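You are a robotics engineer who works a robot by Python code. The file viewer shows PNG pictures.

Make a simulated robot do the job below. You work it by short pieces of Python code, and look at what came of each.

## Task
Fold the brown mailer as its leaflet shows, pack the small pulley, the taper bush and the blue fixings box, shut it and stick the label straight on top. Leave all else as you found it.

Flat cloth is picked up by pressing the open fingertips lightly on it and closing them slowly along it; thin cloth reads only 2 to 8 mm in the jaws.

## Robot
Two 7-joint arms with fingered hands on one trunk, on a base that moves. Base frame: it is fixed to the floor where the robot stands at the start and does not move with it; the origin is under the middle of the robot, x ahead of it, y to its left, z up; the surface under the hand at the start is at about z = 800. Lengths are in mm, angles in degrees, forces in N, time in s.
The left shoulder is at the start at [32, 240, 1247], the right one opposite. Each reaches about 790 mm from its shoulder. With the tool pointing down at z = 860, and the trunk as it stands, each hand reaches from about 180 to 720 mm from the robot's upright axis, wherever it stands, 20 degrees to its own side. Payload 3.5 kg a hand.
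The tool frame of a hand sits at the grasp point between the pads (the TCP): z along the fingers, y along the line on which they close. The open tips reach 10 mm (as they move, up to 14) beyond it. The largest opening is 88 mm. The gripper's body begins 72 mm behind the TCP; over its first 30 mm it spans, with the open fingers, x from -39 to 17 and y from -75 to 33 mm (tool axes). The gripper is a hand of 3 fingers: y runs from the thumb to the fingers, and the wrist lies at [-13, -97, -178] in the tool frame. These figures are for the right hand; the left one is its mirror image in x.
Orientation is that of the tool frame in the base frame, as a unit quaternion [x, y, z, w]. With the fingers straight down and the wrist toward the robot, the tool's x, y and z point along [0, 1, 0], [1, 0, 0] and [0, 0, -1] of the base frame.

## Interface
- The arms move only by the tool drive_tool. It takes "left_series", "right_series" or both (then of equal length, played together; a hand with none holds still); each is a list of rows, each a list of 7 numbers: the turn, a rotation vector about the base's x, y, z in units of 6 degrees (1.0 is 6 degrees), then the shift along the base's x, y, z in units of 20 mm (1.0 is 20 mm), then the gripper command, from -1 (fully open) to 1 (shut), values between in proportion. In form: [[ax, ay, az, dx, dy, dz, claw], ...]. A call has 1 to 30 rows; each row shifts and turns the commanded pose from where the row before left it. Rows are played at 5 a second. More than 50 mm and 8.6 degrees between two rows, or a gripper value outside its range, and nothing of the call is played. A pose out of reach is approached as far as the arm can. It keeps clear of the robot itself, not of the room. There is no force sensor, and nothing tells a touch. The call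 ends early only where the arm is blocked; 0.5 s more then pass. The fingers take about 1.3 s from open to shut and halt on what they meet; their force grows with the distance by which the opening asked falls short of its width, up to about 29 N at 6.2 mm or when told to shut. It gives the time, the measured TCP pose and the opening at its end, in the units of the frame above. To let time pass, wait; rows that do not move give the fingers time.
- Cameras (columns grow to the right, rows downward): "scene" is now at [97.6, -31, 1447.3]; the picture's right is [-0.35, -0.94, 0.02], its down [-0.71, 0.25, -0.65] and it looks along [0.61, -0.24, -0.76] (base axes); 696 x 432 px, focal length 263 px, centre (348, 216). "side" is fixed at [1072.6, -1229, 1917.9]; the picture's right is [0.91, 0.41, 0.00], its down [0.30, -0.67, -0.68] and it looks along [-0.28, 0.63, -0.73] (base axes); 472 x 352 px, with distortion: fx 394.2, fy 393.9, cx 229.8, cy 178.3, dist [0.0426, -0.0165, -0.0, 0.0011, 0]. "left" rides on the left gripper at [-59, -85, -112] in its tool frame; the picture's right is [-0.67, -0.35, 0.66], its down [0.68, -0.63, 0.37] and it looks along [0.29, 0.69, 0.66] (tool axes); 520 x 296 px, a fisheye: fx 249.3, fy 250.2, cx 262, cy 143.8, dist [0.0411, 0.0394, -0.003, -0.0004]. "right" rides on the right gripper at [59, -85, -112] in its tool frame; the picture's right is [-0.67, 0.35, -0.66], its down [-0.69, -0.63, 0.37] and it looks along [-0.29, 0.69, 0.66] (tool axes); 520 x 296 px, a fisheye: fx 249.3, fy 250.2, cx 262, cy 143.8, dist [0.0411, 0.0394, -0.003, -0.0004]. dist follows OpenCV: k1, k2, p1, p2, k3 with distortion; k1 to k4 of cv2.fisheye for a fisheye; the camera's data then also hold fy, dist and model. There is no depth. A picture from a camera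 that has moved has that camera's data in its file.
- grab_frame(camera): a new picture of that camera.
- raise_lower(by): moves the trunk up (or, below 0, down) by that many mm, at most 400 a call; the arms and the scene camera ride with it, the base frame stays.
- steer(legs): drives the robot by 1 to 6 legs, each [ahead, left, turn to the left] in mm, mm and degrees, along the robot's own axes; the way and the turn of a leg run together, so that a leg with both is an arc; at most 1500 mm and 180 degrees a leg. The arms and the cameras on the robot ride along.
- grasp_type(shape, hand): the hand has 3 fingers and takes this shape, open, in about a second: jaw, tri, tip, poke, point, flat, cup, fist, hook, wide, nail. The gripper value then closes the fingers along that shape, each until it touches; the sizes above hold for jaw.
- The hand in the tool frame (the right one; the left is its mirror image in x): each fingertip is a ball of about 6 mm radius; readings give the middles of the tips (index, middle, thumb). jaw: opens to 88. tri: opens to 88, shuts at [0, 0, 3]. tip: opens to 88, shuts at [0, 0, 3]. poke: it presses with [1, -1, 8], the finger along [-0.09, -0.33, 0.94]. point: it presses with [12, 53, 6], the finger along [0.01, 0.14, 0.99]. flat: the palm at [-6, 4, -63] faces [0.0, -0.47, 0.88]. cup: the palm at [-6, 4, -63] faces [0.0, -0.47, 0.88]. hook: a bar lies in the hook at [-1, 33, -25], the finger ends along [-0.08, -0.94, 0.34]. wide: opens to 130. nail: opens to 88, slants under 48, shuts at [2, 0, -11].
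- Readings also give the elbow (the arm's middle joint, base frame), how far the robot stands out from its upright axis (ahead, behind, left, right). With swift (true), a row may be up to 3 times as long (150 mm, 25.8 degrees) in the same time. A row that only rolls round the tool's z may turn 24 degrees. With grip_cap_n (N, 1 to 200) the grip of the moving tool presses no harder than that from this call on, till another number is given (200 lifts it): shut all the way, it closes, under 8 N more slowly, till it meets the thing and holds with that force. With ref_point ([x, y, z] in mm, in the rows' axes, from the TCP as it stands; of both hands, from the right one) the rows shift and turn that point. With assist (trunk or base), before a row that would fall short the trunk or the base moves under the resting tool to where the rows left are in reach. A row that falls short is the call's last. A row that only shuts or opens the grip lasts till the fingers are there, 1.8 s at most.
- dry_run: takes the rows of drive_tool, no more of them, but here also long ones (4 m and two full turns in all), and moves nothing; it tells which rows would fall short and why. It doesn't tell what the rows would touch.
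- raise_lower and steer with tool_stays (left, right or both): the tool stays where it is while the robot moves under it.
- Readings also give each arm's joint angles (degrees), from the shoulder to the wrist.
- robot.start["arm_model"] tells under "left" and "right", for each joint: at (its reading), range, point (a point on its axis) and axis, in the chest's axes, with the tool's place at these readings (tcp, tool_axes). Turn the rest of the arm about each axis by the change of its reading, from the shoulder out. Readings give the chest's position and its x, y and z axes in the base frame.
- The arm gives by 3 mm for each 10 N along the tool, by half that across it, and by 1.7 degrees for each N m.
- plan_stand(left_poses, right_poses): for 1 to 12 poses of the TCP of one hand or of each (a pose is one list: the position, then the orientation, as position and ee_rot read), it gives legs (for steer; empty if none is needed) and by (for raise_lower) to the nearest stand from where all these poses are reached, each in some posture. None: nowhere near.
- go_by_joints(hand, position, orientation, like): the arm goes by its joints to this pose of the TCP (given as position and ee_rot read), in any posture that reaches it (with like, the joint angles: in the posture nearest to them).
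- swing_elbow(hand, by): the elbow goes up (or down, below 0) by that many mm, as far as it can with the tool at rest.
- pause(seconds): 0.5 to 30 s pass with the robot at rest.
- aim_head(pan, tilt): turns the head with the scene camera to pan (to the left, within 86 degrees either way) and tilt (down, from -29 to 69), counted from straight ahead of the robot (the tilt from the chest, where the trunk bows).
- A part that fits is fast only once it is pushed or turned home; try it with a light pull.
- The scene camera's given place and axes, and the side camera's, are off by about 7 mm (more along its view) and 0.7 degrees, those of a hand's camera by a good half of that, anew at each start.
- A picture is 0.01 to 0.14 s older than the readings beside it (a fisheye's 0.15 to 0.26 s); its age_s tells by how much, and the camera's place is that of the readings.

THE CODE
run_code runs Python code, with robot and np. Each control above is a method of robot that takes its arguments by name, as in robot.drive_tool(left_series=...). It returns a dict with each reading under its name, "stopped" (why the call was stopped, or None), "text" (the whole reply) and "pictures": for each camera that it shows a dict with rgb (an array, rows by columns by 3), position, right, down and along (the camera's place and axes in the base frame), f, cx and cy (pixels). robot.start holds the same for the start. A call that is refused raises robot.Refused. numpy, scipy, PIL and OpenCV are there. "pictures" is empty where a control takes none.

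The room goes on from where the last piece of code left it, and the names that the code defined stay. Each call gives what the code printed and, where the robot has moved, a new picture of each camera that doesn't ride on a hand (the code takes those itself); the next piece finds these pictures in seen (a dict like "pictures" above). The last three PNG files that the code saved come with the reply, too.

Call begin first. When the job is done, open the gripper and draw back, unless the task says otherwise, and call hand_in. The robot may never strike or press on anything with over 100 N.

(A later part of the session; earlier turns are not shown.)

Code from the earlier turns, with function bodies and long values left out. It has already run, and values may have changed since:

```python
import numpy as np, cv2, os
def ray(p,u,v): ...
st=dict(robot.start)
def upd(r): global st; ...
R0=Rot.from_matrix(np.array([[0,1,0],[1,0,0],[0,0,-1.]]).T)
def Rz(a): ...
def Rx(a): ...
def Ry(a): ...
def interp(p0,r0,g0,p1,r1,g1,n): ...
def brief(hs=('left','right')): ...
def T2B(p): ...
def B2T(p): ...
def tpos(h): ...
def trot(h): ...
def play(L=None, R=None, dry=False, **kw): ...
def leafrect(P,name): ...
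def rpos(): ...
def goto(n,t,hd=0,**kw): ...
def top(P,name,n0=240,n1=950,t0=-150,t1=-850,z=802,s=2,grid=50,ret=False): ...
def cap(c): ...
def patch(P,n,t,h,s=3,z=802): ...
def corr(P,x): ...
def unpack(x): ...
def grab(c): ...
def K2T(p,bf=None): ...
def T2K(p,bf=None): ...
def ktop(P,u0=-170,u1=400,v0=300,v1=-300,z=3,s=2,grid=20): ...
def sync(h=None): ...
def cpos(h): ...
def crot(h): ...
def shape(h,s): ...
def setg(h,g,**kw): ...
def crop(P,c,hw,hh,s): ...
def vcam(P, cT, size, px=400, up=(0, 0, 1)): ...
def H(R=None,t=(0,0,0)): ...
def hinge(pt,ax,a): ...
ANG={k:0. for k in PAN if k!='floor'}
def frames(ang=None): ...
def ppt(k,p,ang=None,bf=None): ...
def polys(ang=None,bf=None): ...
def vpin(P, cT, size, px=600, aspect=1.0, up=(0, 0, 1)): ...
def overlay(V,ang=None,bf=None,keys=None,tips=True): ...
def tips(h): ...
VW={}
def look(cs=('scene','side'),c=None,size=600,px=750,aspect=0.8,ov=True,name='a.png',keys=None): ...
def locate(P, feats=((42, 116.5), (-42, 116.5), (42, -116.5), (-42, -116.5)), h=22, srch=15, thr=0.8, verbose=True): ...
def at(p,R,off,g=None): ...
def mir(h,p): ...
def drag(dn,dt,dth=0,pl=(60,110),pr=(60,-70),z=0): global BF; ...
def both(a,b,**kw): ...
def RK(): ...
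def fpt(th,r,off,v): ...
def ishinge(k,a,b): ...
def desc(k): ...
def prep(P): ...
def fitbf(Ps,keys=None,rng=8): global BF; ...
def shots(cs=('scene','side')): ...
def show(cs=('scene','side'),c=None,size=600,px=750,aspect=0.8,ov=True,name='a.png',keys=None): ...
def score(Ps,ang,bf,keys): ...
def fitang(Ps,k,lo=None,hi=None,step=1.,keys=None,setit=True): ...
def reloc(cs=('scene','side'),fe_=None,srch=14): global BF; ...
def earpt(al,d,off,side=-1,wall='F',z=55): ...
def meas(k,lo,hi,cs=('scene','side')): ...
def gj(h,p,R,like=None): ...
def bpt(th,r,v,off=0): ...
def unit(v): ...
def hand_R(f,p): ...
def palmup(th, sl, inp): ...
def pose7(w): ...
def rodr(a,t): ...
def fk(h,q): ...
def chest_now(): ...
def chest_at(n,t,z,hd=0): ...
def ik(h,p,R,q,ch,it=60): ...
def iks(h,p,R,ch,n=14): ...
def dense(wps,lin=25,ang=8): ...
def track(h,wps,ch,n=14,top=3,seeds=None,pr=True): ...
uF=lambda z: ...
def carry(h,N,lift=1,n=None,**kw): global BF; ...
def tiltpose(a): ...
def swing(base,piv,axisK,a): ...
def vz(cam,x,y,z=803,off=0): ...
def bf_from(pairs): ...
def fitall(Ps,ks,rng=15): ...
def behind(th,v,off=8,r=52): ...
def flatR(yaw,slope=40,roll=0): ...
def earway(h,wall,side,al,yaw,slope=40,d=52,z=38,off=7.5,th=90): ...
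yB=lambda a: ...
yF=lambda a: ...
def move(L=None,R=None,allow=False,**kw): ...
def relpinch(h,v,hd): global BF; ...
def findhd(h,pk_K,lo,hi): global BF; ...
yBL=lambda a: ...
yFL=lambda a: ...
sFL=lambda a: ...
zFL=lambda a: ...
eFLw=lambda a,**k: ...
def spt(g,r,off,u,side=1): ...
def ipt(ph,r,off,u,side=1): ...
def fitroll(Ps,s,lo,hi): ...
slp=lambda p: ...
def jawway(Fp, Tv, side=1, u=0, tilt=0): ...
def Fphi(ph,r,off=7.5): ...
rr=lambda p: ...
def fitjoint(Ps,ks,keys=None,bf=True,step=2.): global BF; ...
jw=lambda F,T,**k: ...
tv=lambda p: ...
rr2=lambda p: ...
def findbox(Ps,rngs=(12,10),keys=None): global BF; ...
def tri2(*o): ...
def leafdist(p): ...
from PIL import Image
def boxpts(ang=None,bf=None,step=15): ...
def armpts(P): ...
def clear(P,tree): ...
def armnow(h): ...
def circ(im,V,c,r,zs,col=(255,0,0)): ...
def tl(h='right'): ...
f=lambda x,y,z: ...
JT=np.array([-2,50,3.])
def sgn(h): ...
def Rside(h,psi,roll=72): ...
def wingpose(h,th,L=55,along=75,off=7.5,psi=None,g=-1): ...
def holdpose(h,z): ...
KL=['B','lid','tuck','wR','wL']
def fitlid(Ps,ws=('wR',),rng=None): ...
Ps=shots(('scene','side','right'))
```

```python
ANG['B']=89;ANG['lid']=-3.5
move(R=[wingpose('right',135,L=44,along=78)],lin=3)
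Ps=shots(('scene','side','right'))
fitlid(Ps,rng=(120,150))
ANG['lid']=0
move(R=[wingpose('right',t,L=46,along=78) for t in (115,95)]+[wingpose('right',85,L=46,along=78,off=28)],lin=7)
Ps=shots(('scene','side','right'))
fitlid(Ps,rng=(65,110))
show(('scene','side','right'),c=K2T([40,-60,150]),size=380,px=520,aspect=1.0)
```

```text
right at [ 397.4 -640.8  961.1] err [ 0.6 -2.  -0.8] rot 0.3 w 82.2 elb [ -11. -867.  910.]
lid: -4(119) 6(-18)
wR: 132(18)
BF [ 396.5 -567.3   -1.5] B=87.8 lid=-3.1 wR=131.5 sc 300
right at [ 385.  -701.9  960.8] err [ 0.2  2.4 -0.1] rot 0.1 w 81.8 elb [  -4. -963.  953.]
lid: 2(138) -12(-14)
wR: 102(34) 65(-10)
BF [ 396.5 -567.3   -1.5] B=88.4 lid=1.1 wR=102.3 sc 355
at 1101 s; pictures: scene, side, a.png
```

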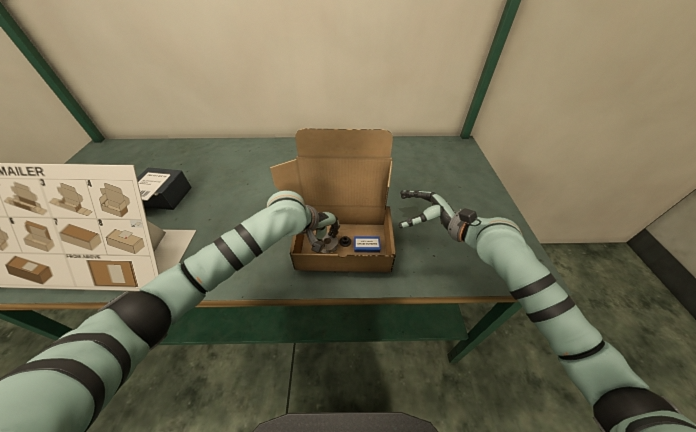

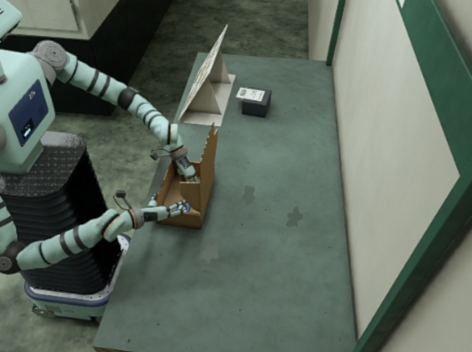

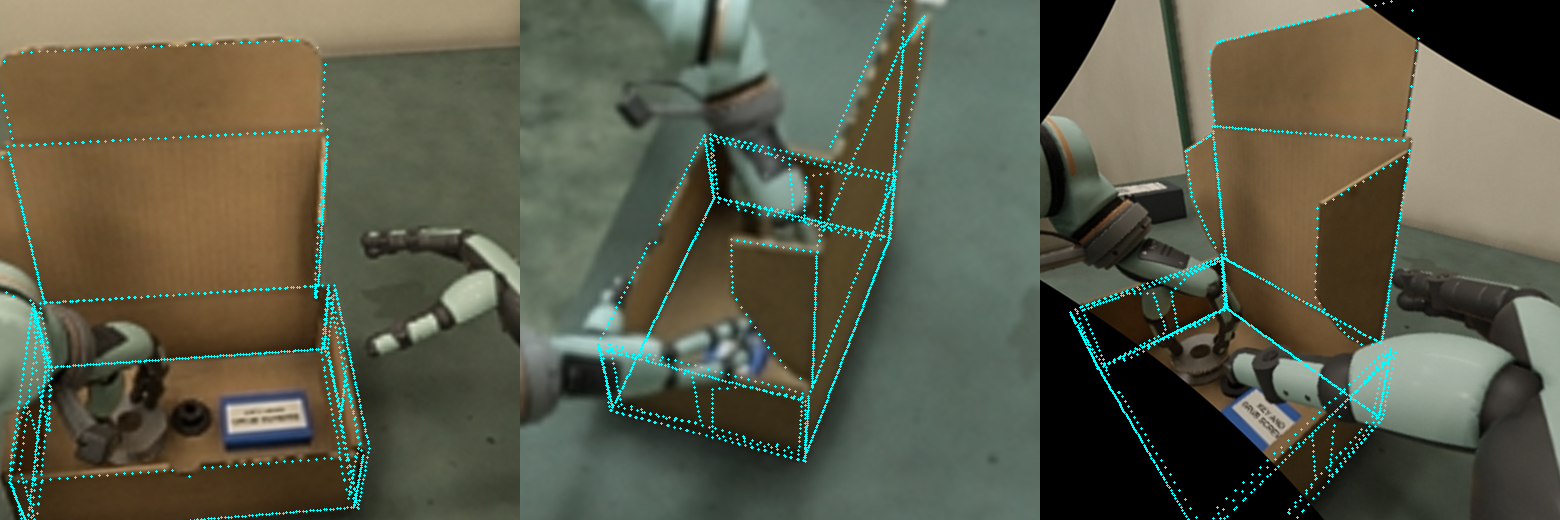

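```python
def wingpose(h,th,L=55,along=75,off=7.5,psi=None,g=-1,roll=None):
    s=sgn(h);k='wR' if h=='right' else 'wL'
    p=ppt(k,[156+along,s*(111.5+L),1.5-off],{k:th})
    if psi is None: psi=np.interp(th,[0,60,140],[88,85,70] if h=='right' else [82,82,70])
    if roll is None: roll=72 if h=='right' else 58
    return at(p,Rside(h,psi,roll),mir(h,JT),g)
ch=chest_now();q=np.array(st['left_joint angles'])
wl=[(K2T([-30,140,170]),RK()*Rz(-25)*Rx(-15)*R0,-1),(K2T([-40,205,160]),Rside('left',82,58),-1),wingpose('left',0,L=80,along=68,off=-30),wingpose('left',0,L=80,along=68,off=20),wingpose('left',0,L=52,along=68,off=18)]+[wingpose('left',t,L=50,along=70) for t in (20,60,120)]
for p,Rr,g in wl:
    q,e,P=ik('left',p,Rr,q,ch)
    pts=np.vstack([np.linspace(P[3],P[5],10),np.linspace(P[5],P[6],3),np.linspace(P[6],p+Rr.apply([11,-20,-85]),4)])
    print(T2K(p).round(0),round(e),q.round(0),round(min(leafdist(a) for a in pts)),round(leafdist(p+Rr.apply([-59,-85,-112]))),P[5].round(0),P[6].round(0))
```

```text
[-30. 140. 170.] 0 [ 47.  44. -28.  99.  87. -85.  47.] 223 312 [ 309. -331. 1138.] [ 334. -356. 1096.]
[-40. 205. 160.] 0 [ 20.  42.  -7. 103.  87. -55.  56.] 150 218 [ 248. -216. 1044.] [ 285. -249. 1020.]
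[  2. 186. 150.] 0 [ 27.  38. -11.  93.  85. -54.  53.] 140 217 [ 289. -236. 1034.] [ 326. -269. 1010.]
[ 52. 186. 150.] 0 [ 36.  35. -12.  79.  89. -54.  45.] 119 207 [ 339. -237. 1033.] [ 376. -270. 1010.]
[ 50. 158. 150.] 0 [ 36.  33. -14.  82.  84. -53.  50.] 147 235 [ 337. -265. 1033.] [ 374. -298. 1010.]
[ 22. 156. 152.] 0 [ 32.  35. -14.  90.  81. -53.  56.] 158 242 [ 308. -267. 1035.] [ 346. -300. 1012.]
[ -7. 138. 152.] 0 [ 28.  35. -15.  98.  75. -54.  63.] 186 266 [ 278. -284. 1036.] [ 316. -317. 1012.]
[-13.  80. 152.] 0 [ 26.  24. -18. 106.  48. -59.  85.] 261 339 [ 250. -361. 1036.] [ 291. -388. 1012.]
at 1101 s; pictures: none, as the robot has not moved
```

```python
def holdpose(h,z):
    return (K2T([-2.5,47,z]),RK()*Rz(-35)*R0,0.36) if h=='left' else (K2T([-1,-47,z]),RK()*Rz(22)*R0,0.66)
h0=holdpose('left',130);h0[0][0]-=15
move(L=[holdpose('left',45),h0],R=[None,(K2T([-45,-170,175]),RK()*Rz(5)*Rx(40)*R0,0.66)],lin=20)
h1=holdpose('right',150);h1[0][0]-=35
move(L=wl[:3],R=[None,(K2T([-55,-110,165]),RK()*Rz(15)*Rx(15)*R0,0.66),h1],free=True)
h2=holdpose('right',100);h2[0][0]-=8
move(L=wl[3:5],R=[h2,holdpose('right',40)],free=True,lin=18)
print(T2K(tips('left')).round(1),T2K(tips('right')).round(1))
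Ps=shots(('scene','side','left','right'))
print(fitang(Ps[:2],'wR',80,115))
show(('scene','side','left','right'),c=K2T([40,20,110]),size=420)
```

```text
left at [ 380.  -521.2  931.9] err [-0.2 -0.9  1.9] rot 0.2 w 29.1 elb [ 129. -231. 1036.]
right at [ 349.8 -738.4  974.9] err [ 2.8 -2.3 -0.1] rot 0.2 w 19.7 elb [   29. -1028.  1037.]
left at [ 403.7 -380.7  952.3] err [0.2 0.7 2.3] rot 0.1 w 87.8 elb [  14. -170.  969.]
right at [ 362.4 -611.8  948.9] err [ 3.1  2.5 -1.1] rot 0.5 w 16.1 elb [ 145. -911. 1070.]
left at [ 452.3 -410.1  951. ] err [1.6 0.5 1.4] rot 0.2 w 87.8 elb [  60. -203.  980.]
right at [ 395.1 -615.7  842.2] err [ 0.8 -1.5  2.2] rot 0.5 w 16.1 elb [ 131. -891. 1029.]
[[101.3 161.  154.1]
 [100.2 167.6 142.1]
 [  2.6 150.8 149.7]] [[ 11.2 -38.2  39.8]
 [ 16.4 -51.6  38.8]
 [-13.8 -54.4  39.9]]
wR: 97(14)
at 1111 s; pictures: scene, side, a.png
```

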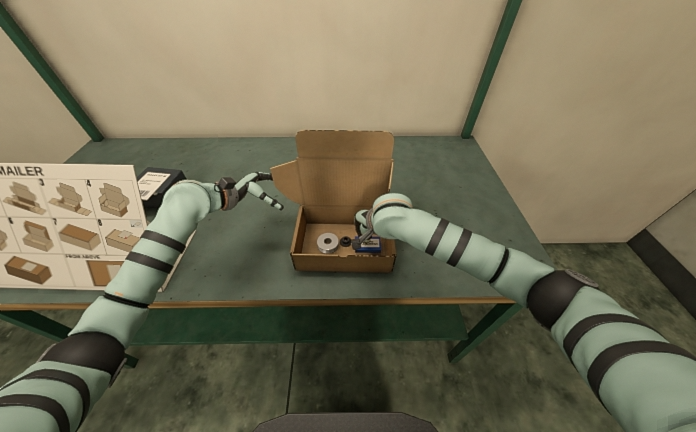

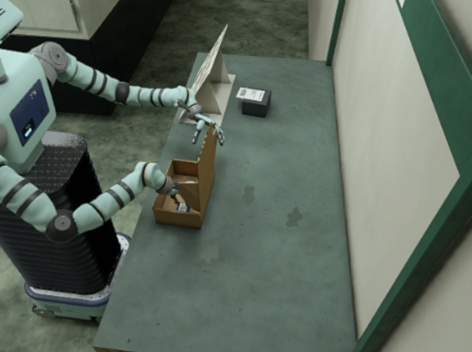

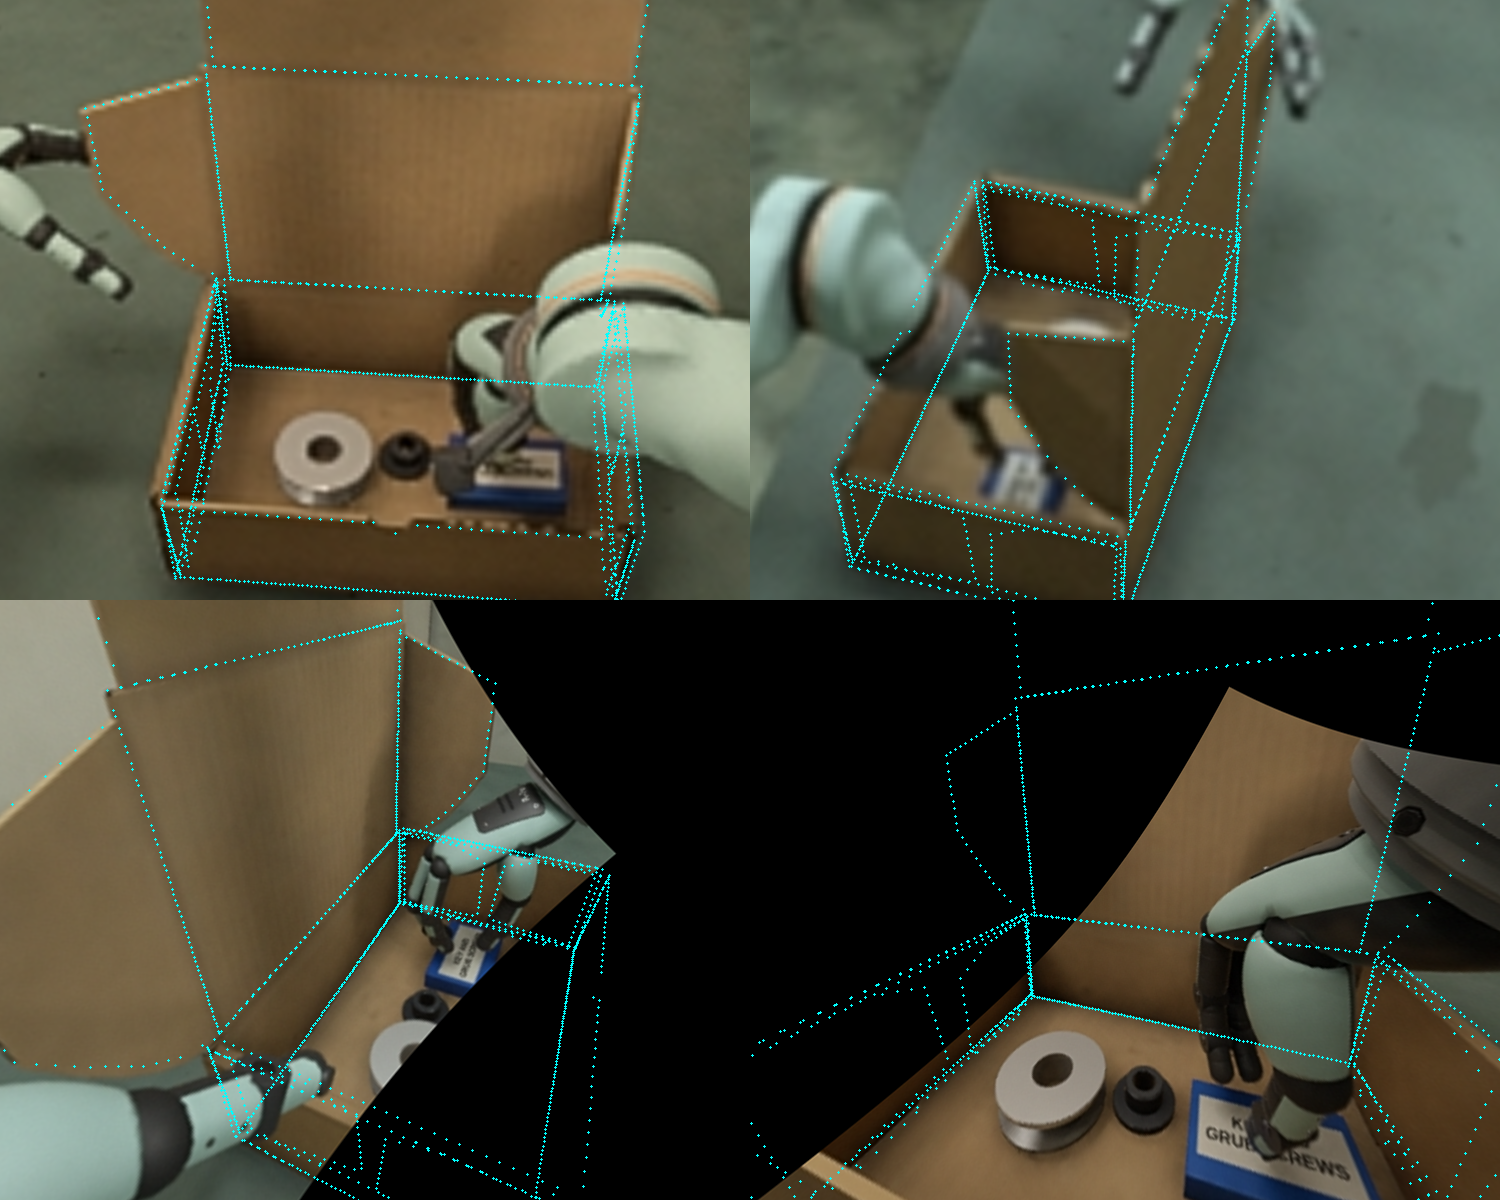

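```python
move(R=[holdpose('right',30),holdpose('right',23)],L=[wingpose('left',0,L=52,along=68,off=14),wingpose('left',0,L=52,along=68,off=10)],lin=6)
print(T2K(tips('right')).round(1))
way=[]
for t,lid,B_,l in ((0,0,88.5,52),(6,4,89.5,52),(14,9,90,52),(28,10,90,52),(45,10,90,50)):
    ANG['lid']=lid;ANG['B']=B_;way.append(wingpose('left',t,L=l,along=66))
move(L=way,lin=5)
Ps=shots(('scene','side','left'))
print(T2K(tips('left')).round(1))
ANG['wL']=45
fitlid(Ps,ws=('wL',),rng=(10,80));print(fitang(Ps,'wR',80,110))
show(('scene','side','left'),c=K2T([40,40,150]),size=380,px=520,aspect=1.0)
```

```text
left at [ 442.5 -410.8  950.5] err [-0.2 -0.4  0.8] rot 0.2 w 84.8 elb [  54. -198.  975.]
right at [ 393.6 -613.2  827.5] err [-0.7  1.   4.5] rot 0.2 w 16.7 elb [ 128. -885. 1020.]
[[  9.7 -35.8  25.1]
 [ 14.8 -49.1  23.9]
 [-15.1 -52.3  23.9]]
left at [ 390.3 -417.5  941.7] err [1.7 2.8 0.1] rot 0.3 w 84.1 elb [   9. -184.  956.]
[[ 32.5 150.4 142.5]
 [ 38.4 158.6 132.8]
 [-59.1 141.7 140.4]]
lid: 14(151)
wL: 44(21) 59(7)
BF [ 396.5 -567.3   -1.5] B=90.1 lid=15.4 wL=44.0 sc 343
wR: 99(11) 88(0)
at 1116 s; pictures: scene, side, a.png
```

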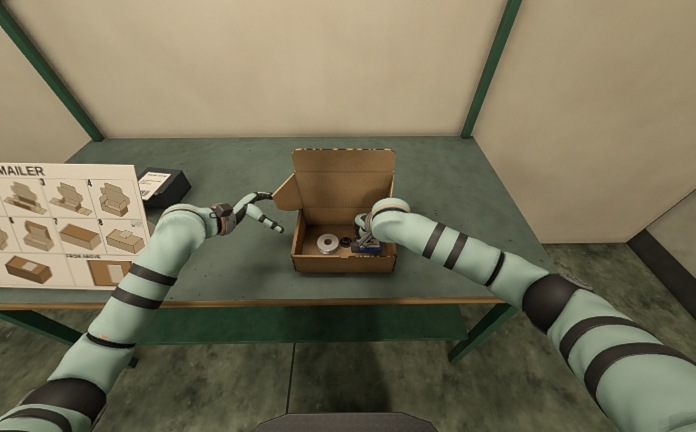

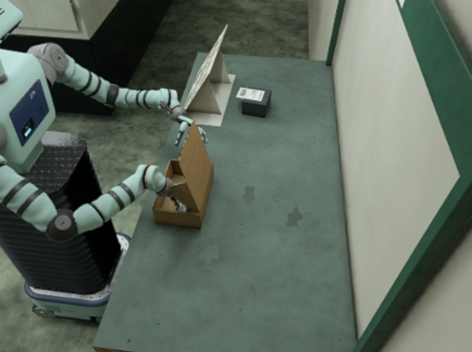

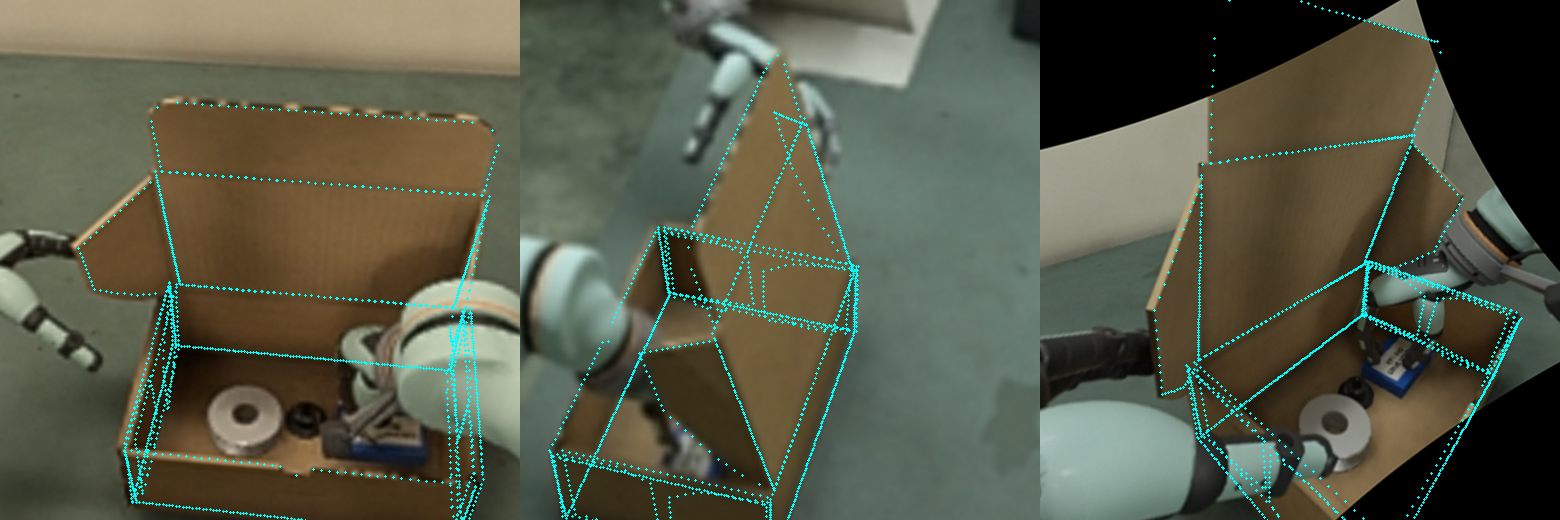

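```python
way=[]
for t,lid,B_,l,a in ((62,12,89.6,50,69),(80,11,89.3,49,72),(95,8,89,46,74),(110,4,88.8,44,76),(122,0,88.4,44,78)):
    ANG['lid']=lid;ANG['B']=B_;way.append(wingpose('left',t,L=l,along=a))
move(L=way,lin=5)
Ps=shots(('scene','side','left'))
print(T2K(tips('left')).round(1))
ANG['wL']=120
fitlid(Ps,ws=('wL',),rng=(100,140));print(fitang(Ps,'wR',80,110))
show(('scene','side','left'),c=K2T([40,40,150]),size=380,px=520,aspect=1.0)
```

```text
left at [ 390.1 -484.7  961.5] err [-2.4  1.4  0.6] rot 0.4 w 84.2 elb [  18. -248.  928.]
[[ 33.3  90.2 162.2]
 [ 37.7  99.3 152.6]
 [-55.7  66.7 160.3]]
lid: -2(104)
wL: 124(51) 100(-14)
BF [ 396.5 -567.3   -1.5] B=92.2 lid=-7.0 wL=124.1 sc 292
wR: 103(14) 99(13)
at 1120 s; pictures: scene, side, a.png
```

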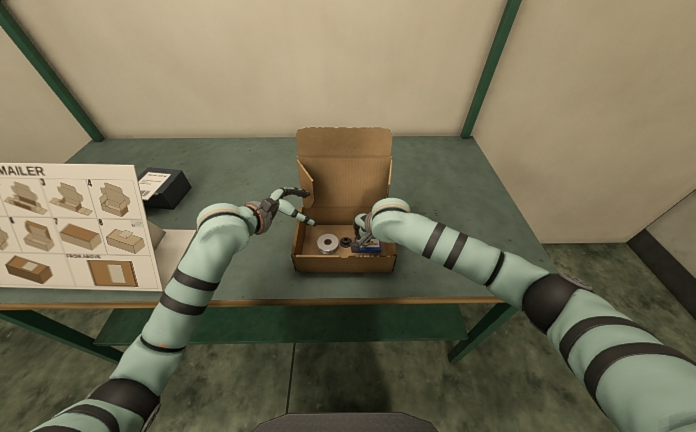

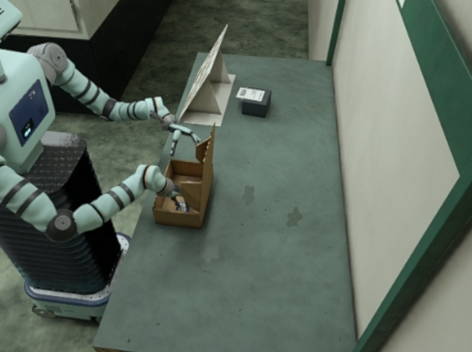

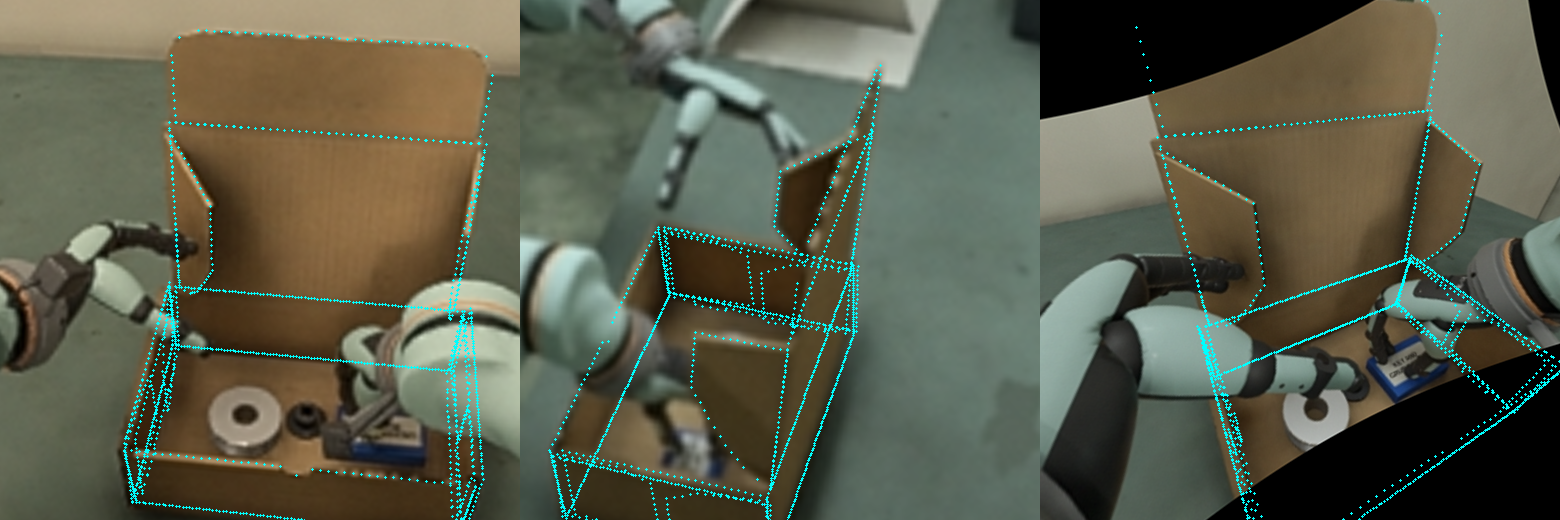

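```python
ANG['B']=88.4;ANG['lid']=0
move(L=[wingpose('left',t,L=46,along=78) for t in (110,95)]+[wingpose('left',85,L=46,along=78,off=32)],lin=7)
h1=holdpose('right',150);h1[0][0]-=40
h2=holdpose('right',100);h2[0][0]-=10
move(R=[holdpose('right',45),h2,h1,(K2T([-85,-120,170]),RK()*Rz(15)*Rx(15)*R0,0.66)],L=[None,None,(K2T([-60,190,170]),Rside('left',70,50),-1),(K2T([-85,120,170]),RK()*Rz(-15)*Rx(-15)*R0,0.66)],lin=20)
upd(robot.pause(seconds=5))
Ps=shots(('scene','side','left','right'))
print(fitang(Ps,'wR',80,110),fitang(Ps,'wL',75,110))
print(fitjoint(Ps,['B','lid','wL','wR'],bf=True,keys=KL))
show(('scene','side','left','right'),c=K2T([40,0,120]),size=400)
```

```text
left at [ 390.2 -429.3  962.6] err [-1.  -0.8  1.7] rot 0.2 w 87.5 elb [  10. -192.  953.]
left at [ 313.7 -446.1  971.5] err [-1.  -1.   1.5] rot 0.2 w 16.6 elb [  71. -158. 1022.]
right at [ 307.9 -685.9  970.9] err [-0.5 -0.8  0.9] rot 0.4 w 14.9 elb [  83. -999. 1061.]
wR: 101(15) 97(13) wL: 85(9) 80(9)
BF [ 391.6 -565.8   -0.5] B=88.6 lid=1.4 wL=84.9 wR=100.5 sc 476
at 1132 s; pictures: scene, side, a.png
```

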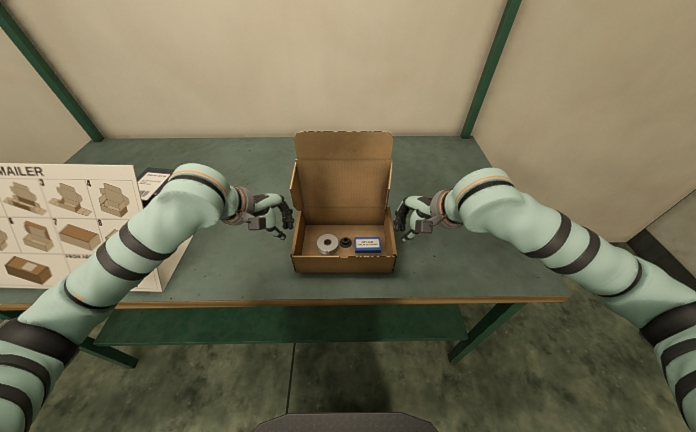

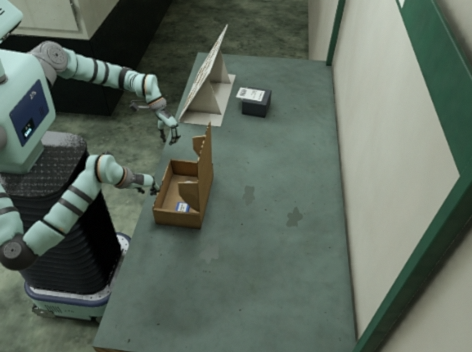

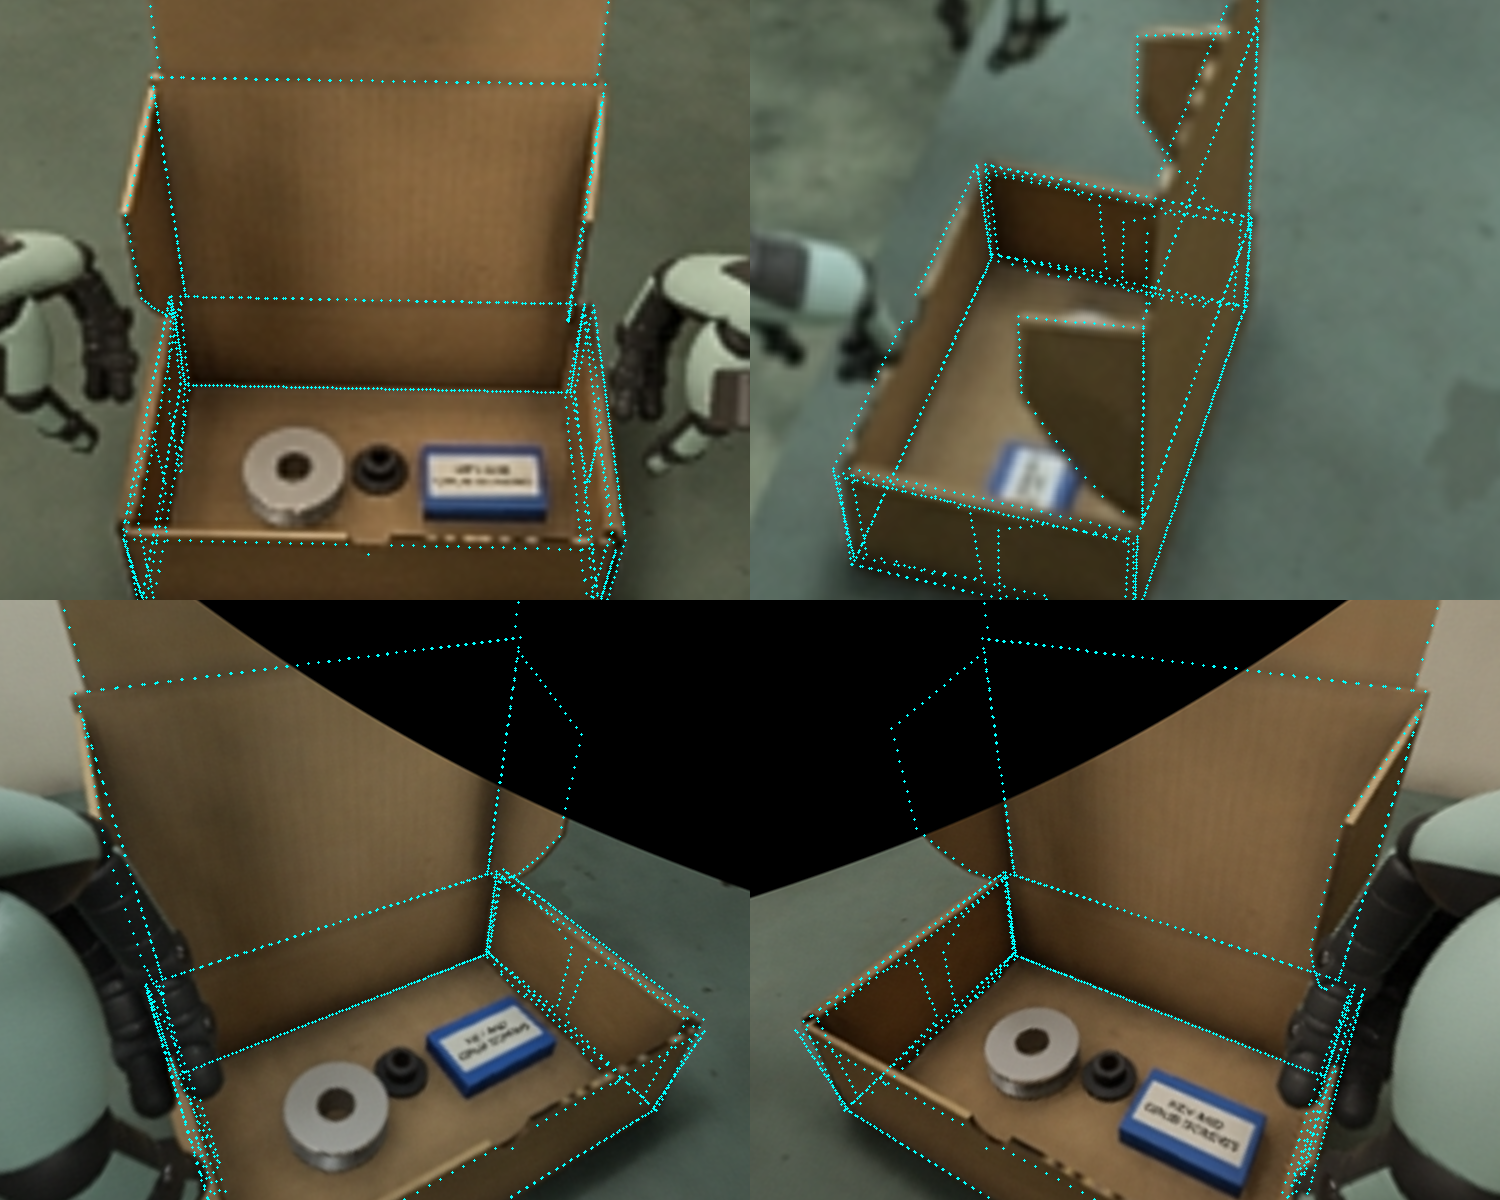

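```python
move(L=[(K2T([-75,172,130]),RK()*Ry(-8)*R0,0.66)],R=[(K2T([-75,-172,130]),RK()*Ry(-8)*R0,0.66)],free=True)
Ps=shots(('scene','side','left','right'))
ims=[]
for cam,s in (('left',1),('right',-1)):
    V=vpin(VW[cam+'0'],K2T([30,s*112,125]),230,700,1.25);VW[cam]=V;ims.append(overlay(V));print(T2K(B2T(V['position'])).round(1))
Image.fromarray(np.hstack([VW['left']['rgb'],VW['right']['rgb']])).save('a.png')
Image.fromarray(np.hstack(ims)).save('b.png')
```

```text
left at [ 317.3 -394.8  932.4] err [-0.9 -1.8  2.4] rot 0.3 w 13.1 elb [  44. -152. 1001.]
right at [ 314.3 -736.9  928.5] err [-0.7  0.1 -1.5] rot 0.1 w 14.9 elb [   67. -1000.  1040.]
[-180.8  109.8  231.3]
[-178.9 -112.9  227.9]
at 1133 s; pictures: scene, side, a.png, b.png
```

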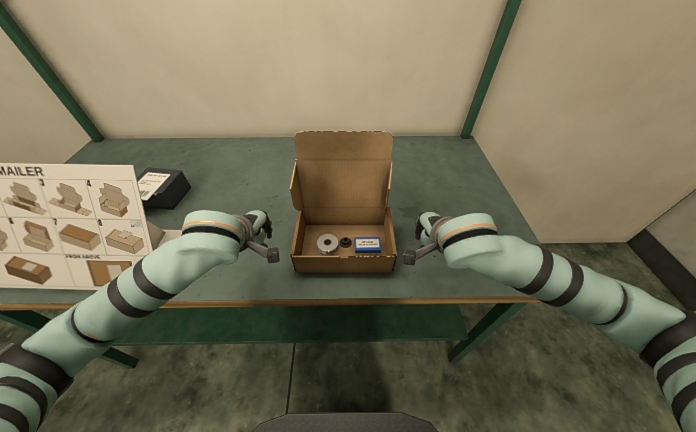

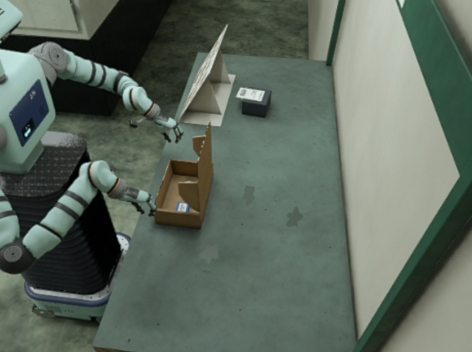

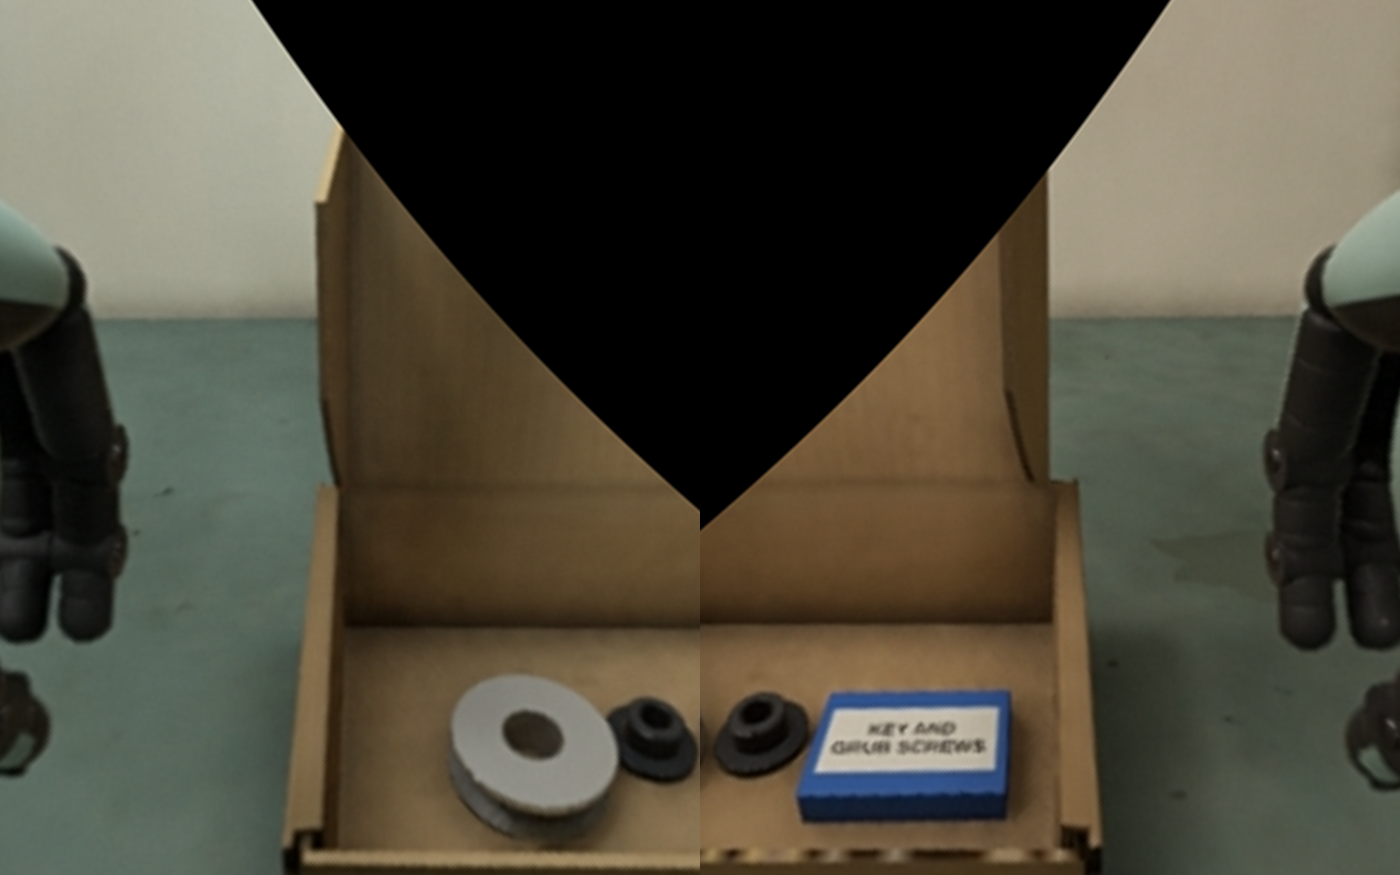

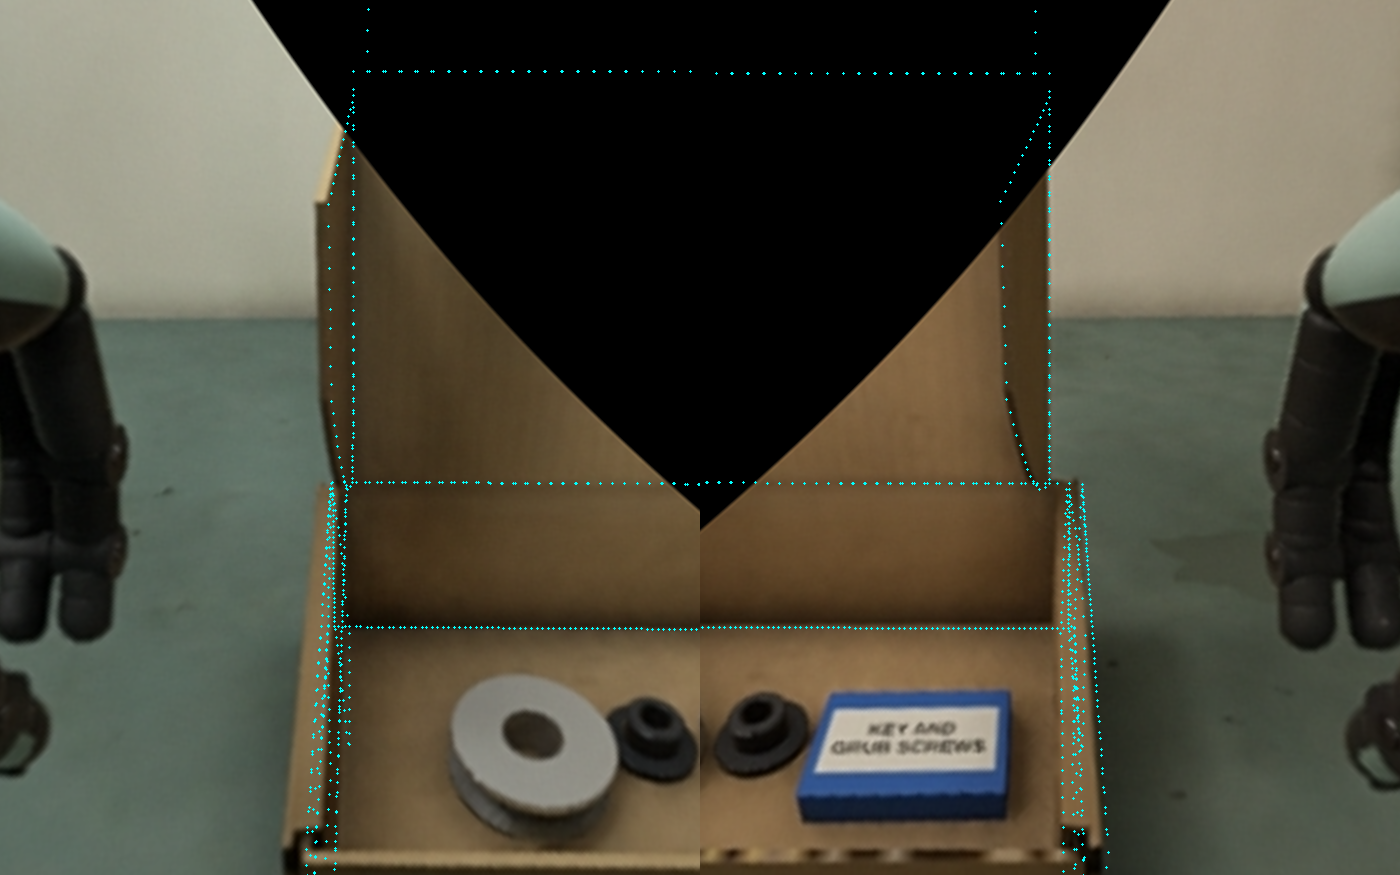

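```python
def onu(V,x,y,u):
    o,d=ray(V,x,y);o=T2K(B2T(o));d=RK().inv().apply(B2T(d));return (o+d*(u-o[0])/d[0]).round(1)
Lv,Rv=VW['left'],VW['right']
print('L wall inner top',onu(Lv,338,487,76),onu(Lv,322,830,-70),'outer',onu(Lv,318,487,76),onu(Lv,288,832,-70),'bottom',onu(Lv,347,627,76))
print('L wing',onu(Lv,315,203,13),onu(Lv,327,203,13),onu(Lv,321,400,13),onu(Lv,328,400,13),'crease',onu(Lv,350,200,78),onu(Lv,346,450,78))
print('R wall inner top',onu(Rv,356,483,76),onu(Rv,362,828,-70),'outer',onu(Rv,378,483,76),onu(Rv,398,830,-70),'bottom',onu(Rv,352,622,76))
print('R wing',onu(Rv,303,393,14),onu(Rv,311,393,14),'crease',onu(Rv,349,200,80),onu(Rv,350,450,80))
print('blue',onu(Rv,310,691,22),onu(Rv,307,795,-20),onu(Rv,307,820,-20))
```

```text
L wall inner top [ 76.  117.5  78.8] [-70.  117.6  70.6] outer [ 76.  125.8  78.7] [-70.  125.8  69.7] bottom [ 76.  113.9   3.8]
L wing [ 13.  120.9 201.7] [ 13.  117.8 201.7] [ 13.  120.4 145.9] [ 13.  118.3 145.9] crease [ 78.  112.5 192.8] [ 78.  114.1  95.1]
R wall inner top [  76.  -114.3   81.3] [ -70.  -115.3   71.9] outer [  76.  -123.4   81.4] [ -70.  -123.7   71.3] bottom [  76.  -112.7    7.7]
R wing [ 14.  -98.2 147.5] [  14.  -100.6  147.5] crease [  80.  -111.4  192.9] [  80.  -111.8   94.6]
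blue [ 22.  -96.7  20.5] [-20.  -97.9  17. ] [-20.  -97.6   4.4]
at 1133 s; pictures: none, as the robot has not moved
```

```python
BF=np.array([391.6,-564.6,-0.5]);ANG.update(oL=90,oR=90,F=88,wL=85,wR=99.5)
TT=np.array([0,-50,1.])
def thumbin(th,L=46,off=9,psi=5):
    p=ppt('wR',[156+85,-(111.5+L),1.5+off],{'wR':th});return at(p,Rside('right',psi,65),TT,-1)
a=thumbin(99.5,off=20)
way=[(K2T([-70,-150,165]),Rside('right',5,35),-1),(a[0]+[-70,0,0],a[1],-1),a]
r=move(R=way+[thumbin(70)],dry=True);print(r['text'][:100])
move(R=way[:2],free=True);move(R=way[2:],lin=15,free=True)
print(T2K(tips('right')).round(1),st['right_joint angles'])
look(('scene','side','right'),c=K2T([40,-80,150]),size=380,px=520,aspect=1.0)
```

```text
every row is in reach
right fingertips at the last pose, as now bent (base frame): [[626.0, -595.0, 968.0], [620.0, -598.0, 954.0], [615.0, -571.0, 963.0]]
every row is in reach
right fingertips at the last pose, as now bent (base frame): [[626.0, -595.0, 
right at [ 363.7 -699.7  963.9] err [ 1.1 -0.7 -0. ] rot 0.3 w 85.7 elb [   3. -805.  909.]
right at [ 433.5 -701.9  964.2] err [ 0.9 -2.9  0.3] rot 0.4 w 85.7 elb [  53. -799.  937.]
[[  51.3 -185.3  168. ]
 [  47.3 -186.3  155. ]
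 [  39.4  -87.2  163.1]] [35.6, 4.7, -29.2, 93.1, -12.7, -106.9, 172.0]
at 1139 s; pictures: scene, side, a.png
```

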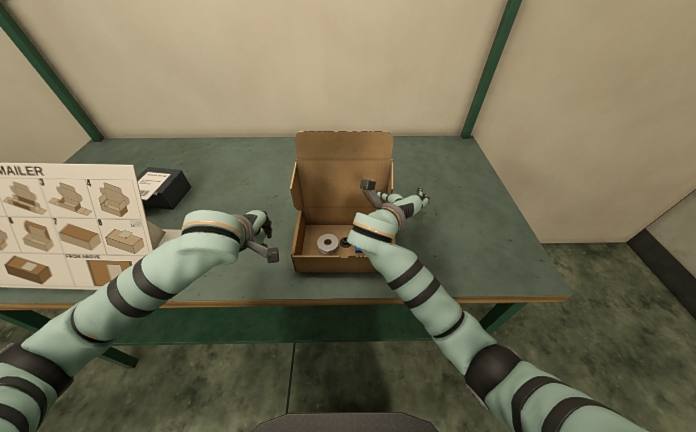

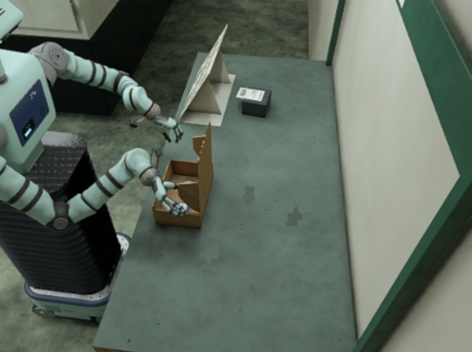

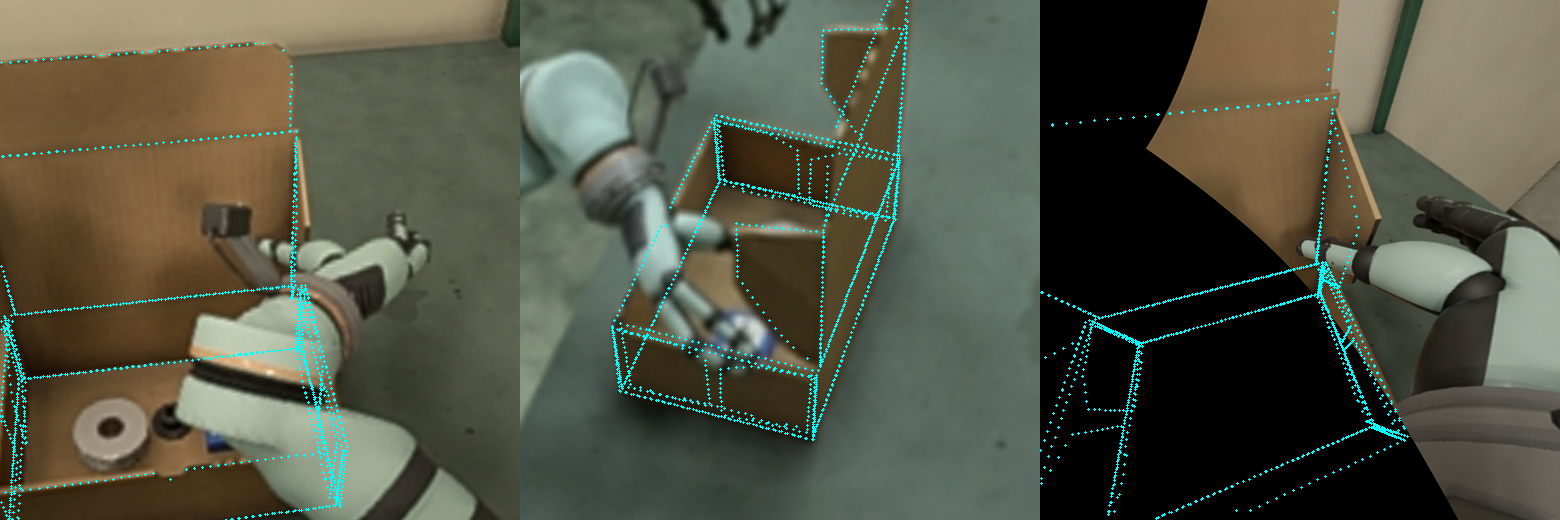

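```python
Ps=[VW[c+'0'] for c in ('scene','side','right')]
print(fitang(Ps,'wR',75,105))
p=cpos('right');Rr=crot('right')
move(R=[(p+[0,-18,0],Rr,-1)],lin=5)
Ps=shots(('scene','side','right'))
show(('scene','side','right'),c=K2T([40,-80,150]),size=380,px=520,aspect=1.0,name='b.png')
upd(robot.pause(seconds=1.5))
move(R=[(p+[0,6,0],Rr,-1),(p+[-65,6,0],Rr,-1),(K2T([-75,-160,150]),Rside('right',5,30),-1),(K2T([-75,-171,130]),RK()*Ry(-8)*R0,0.66)],lin=20)
print(fitang(Ps,'wR',55,95))
upd(robot.pause(seconds=4))
Ps=shots(('scene','side','left','right'))
def edgeviews(ov=False):
    ims=[]
    for cam,s in (('left',1),('right',-1)):
        V=vpin(VW[cam+'0'],K2T([30,s*112,125]),230,700,1.25);VW[cam]=V;ims.append(overlay(V) if ov else V['rgb'])
    Image.fromarray(np.hstack(ims)).save('a.png')
print(fitang(Ps,'wR',75,105),fitang(Ps,'wL',75,105))
edgeviews(True)
```

```text
wR: 88(18)
right at [ 432.4 -716.8  963.5] err [-0.6  1.3 -0.5] rot 0.4 w 85.7 elb [  48. -811.  932.]
right at [ 314.5 -736.2  931.7] err [-0.6 -1.2  1.7] rot 0.1 w 16.8 elb [  48. -979. 1001.]
wR: 80(23)
wR: 88(29) 105(-22) wL: 83(25) 105(-15)
at 1152 s; pictures: scene, side, b.png, a.png
```

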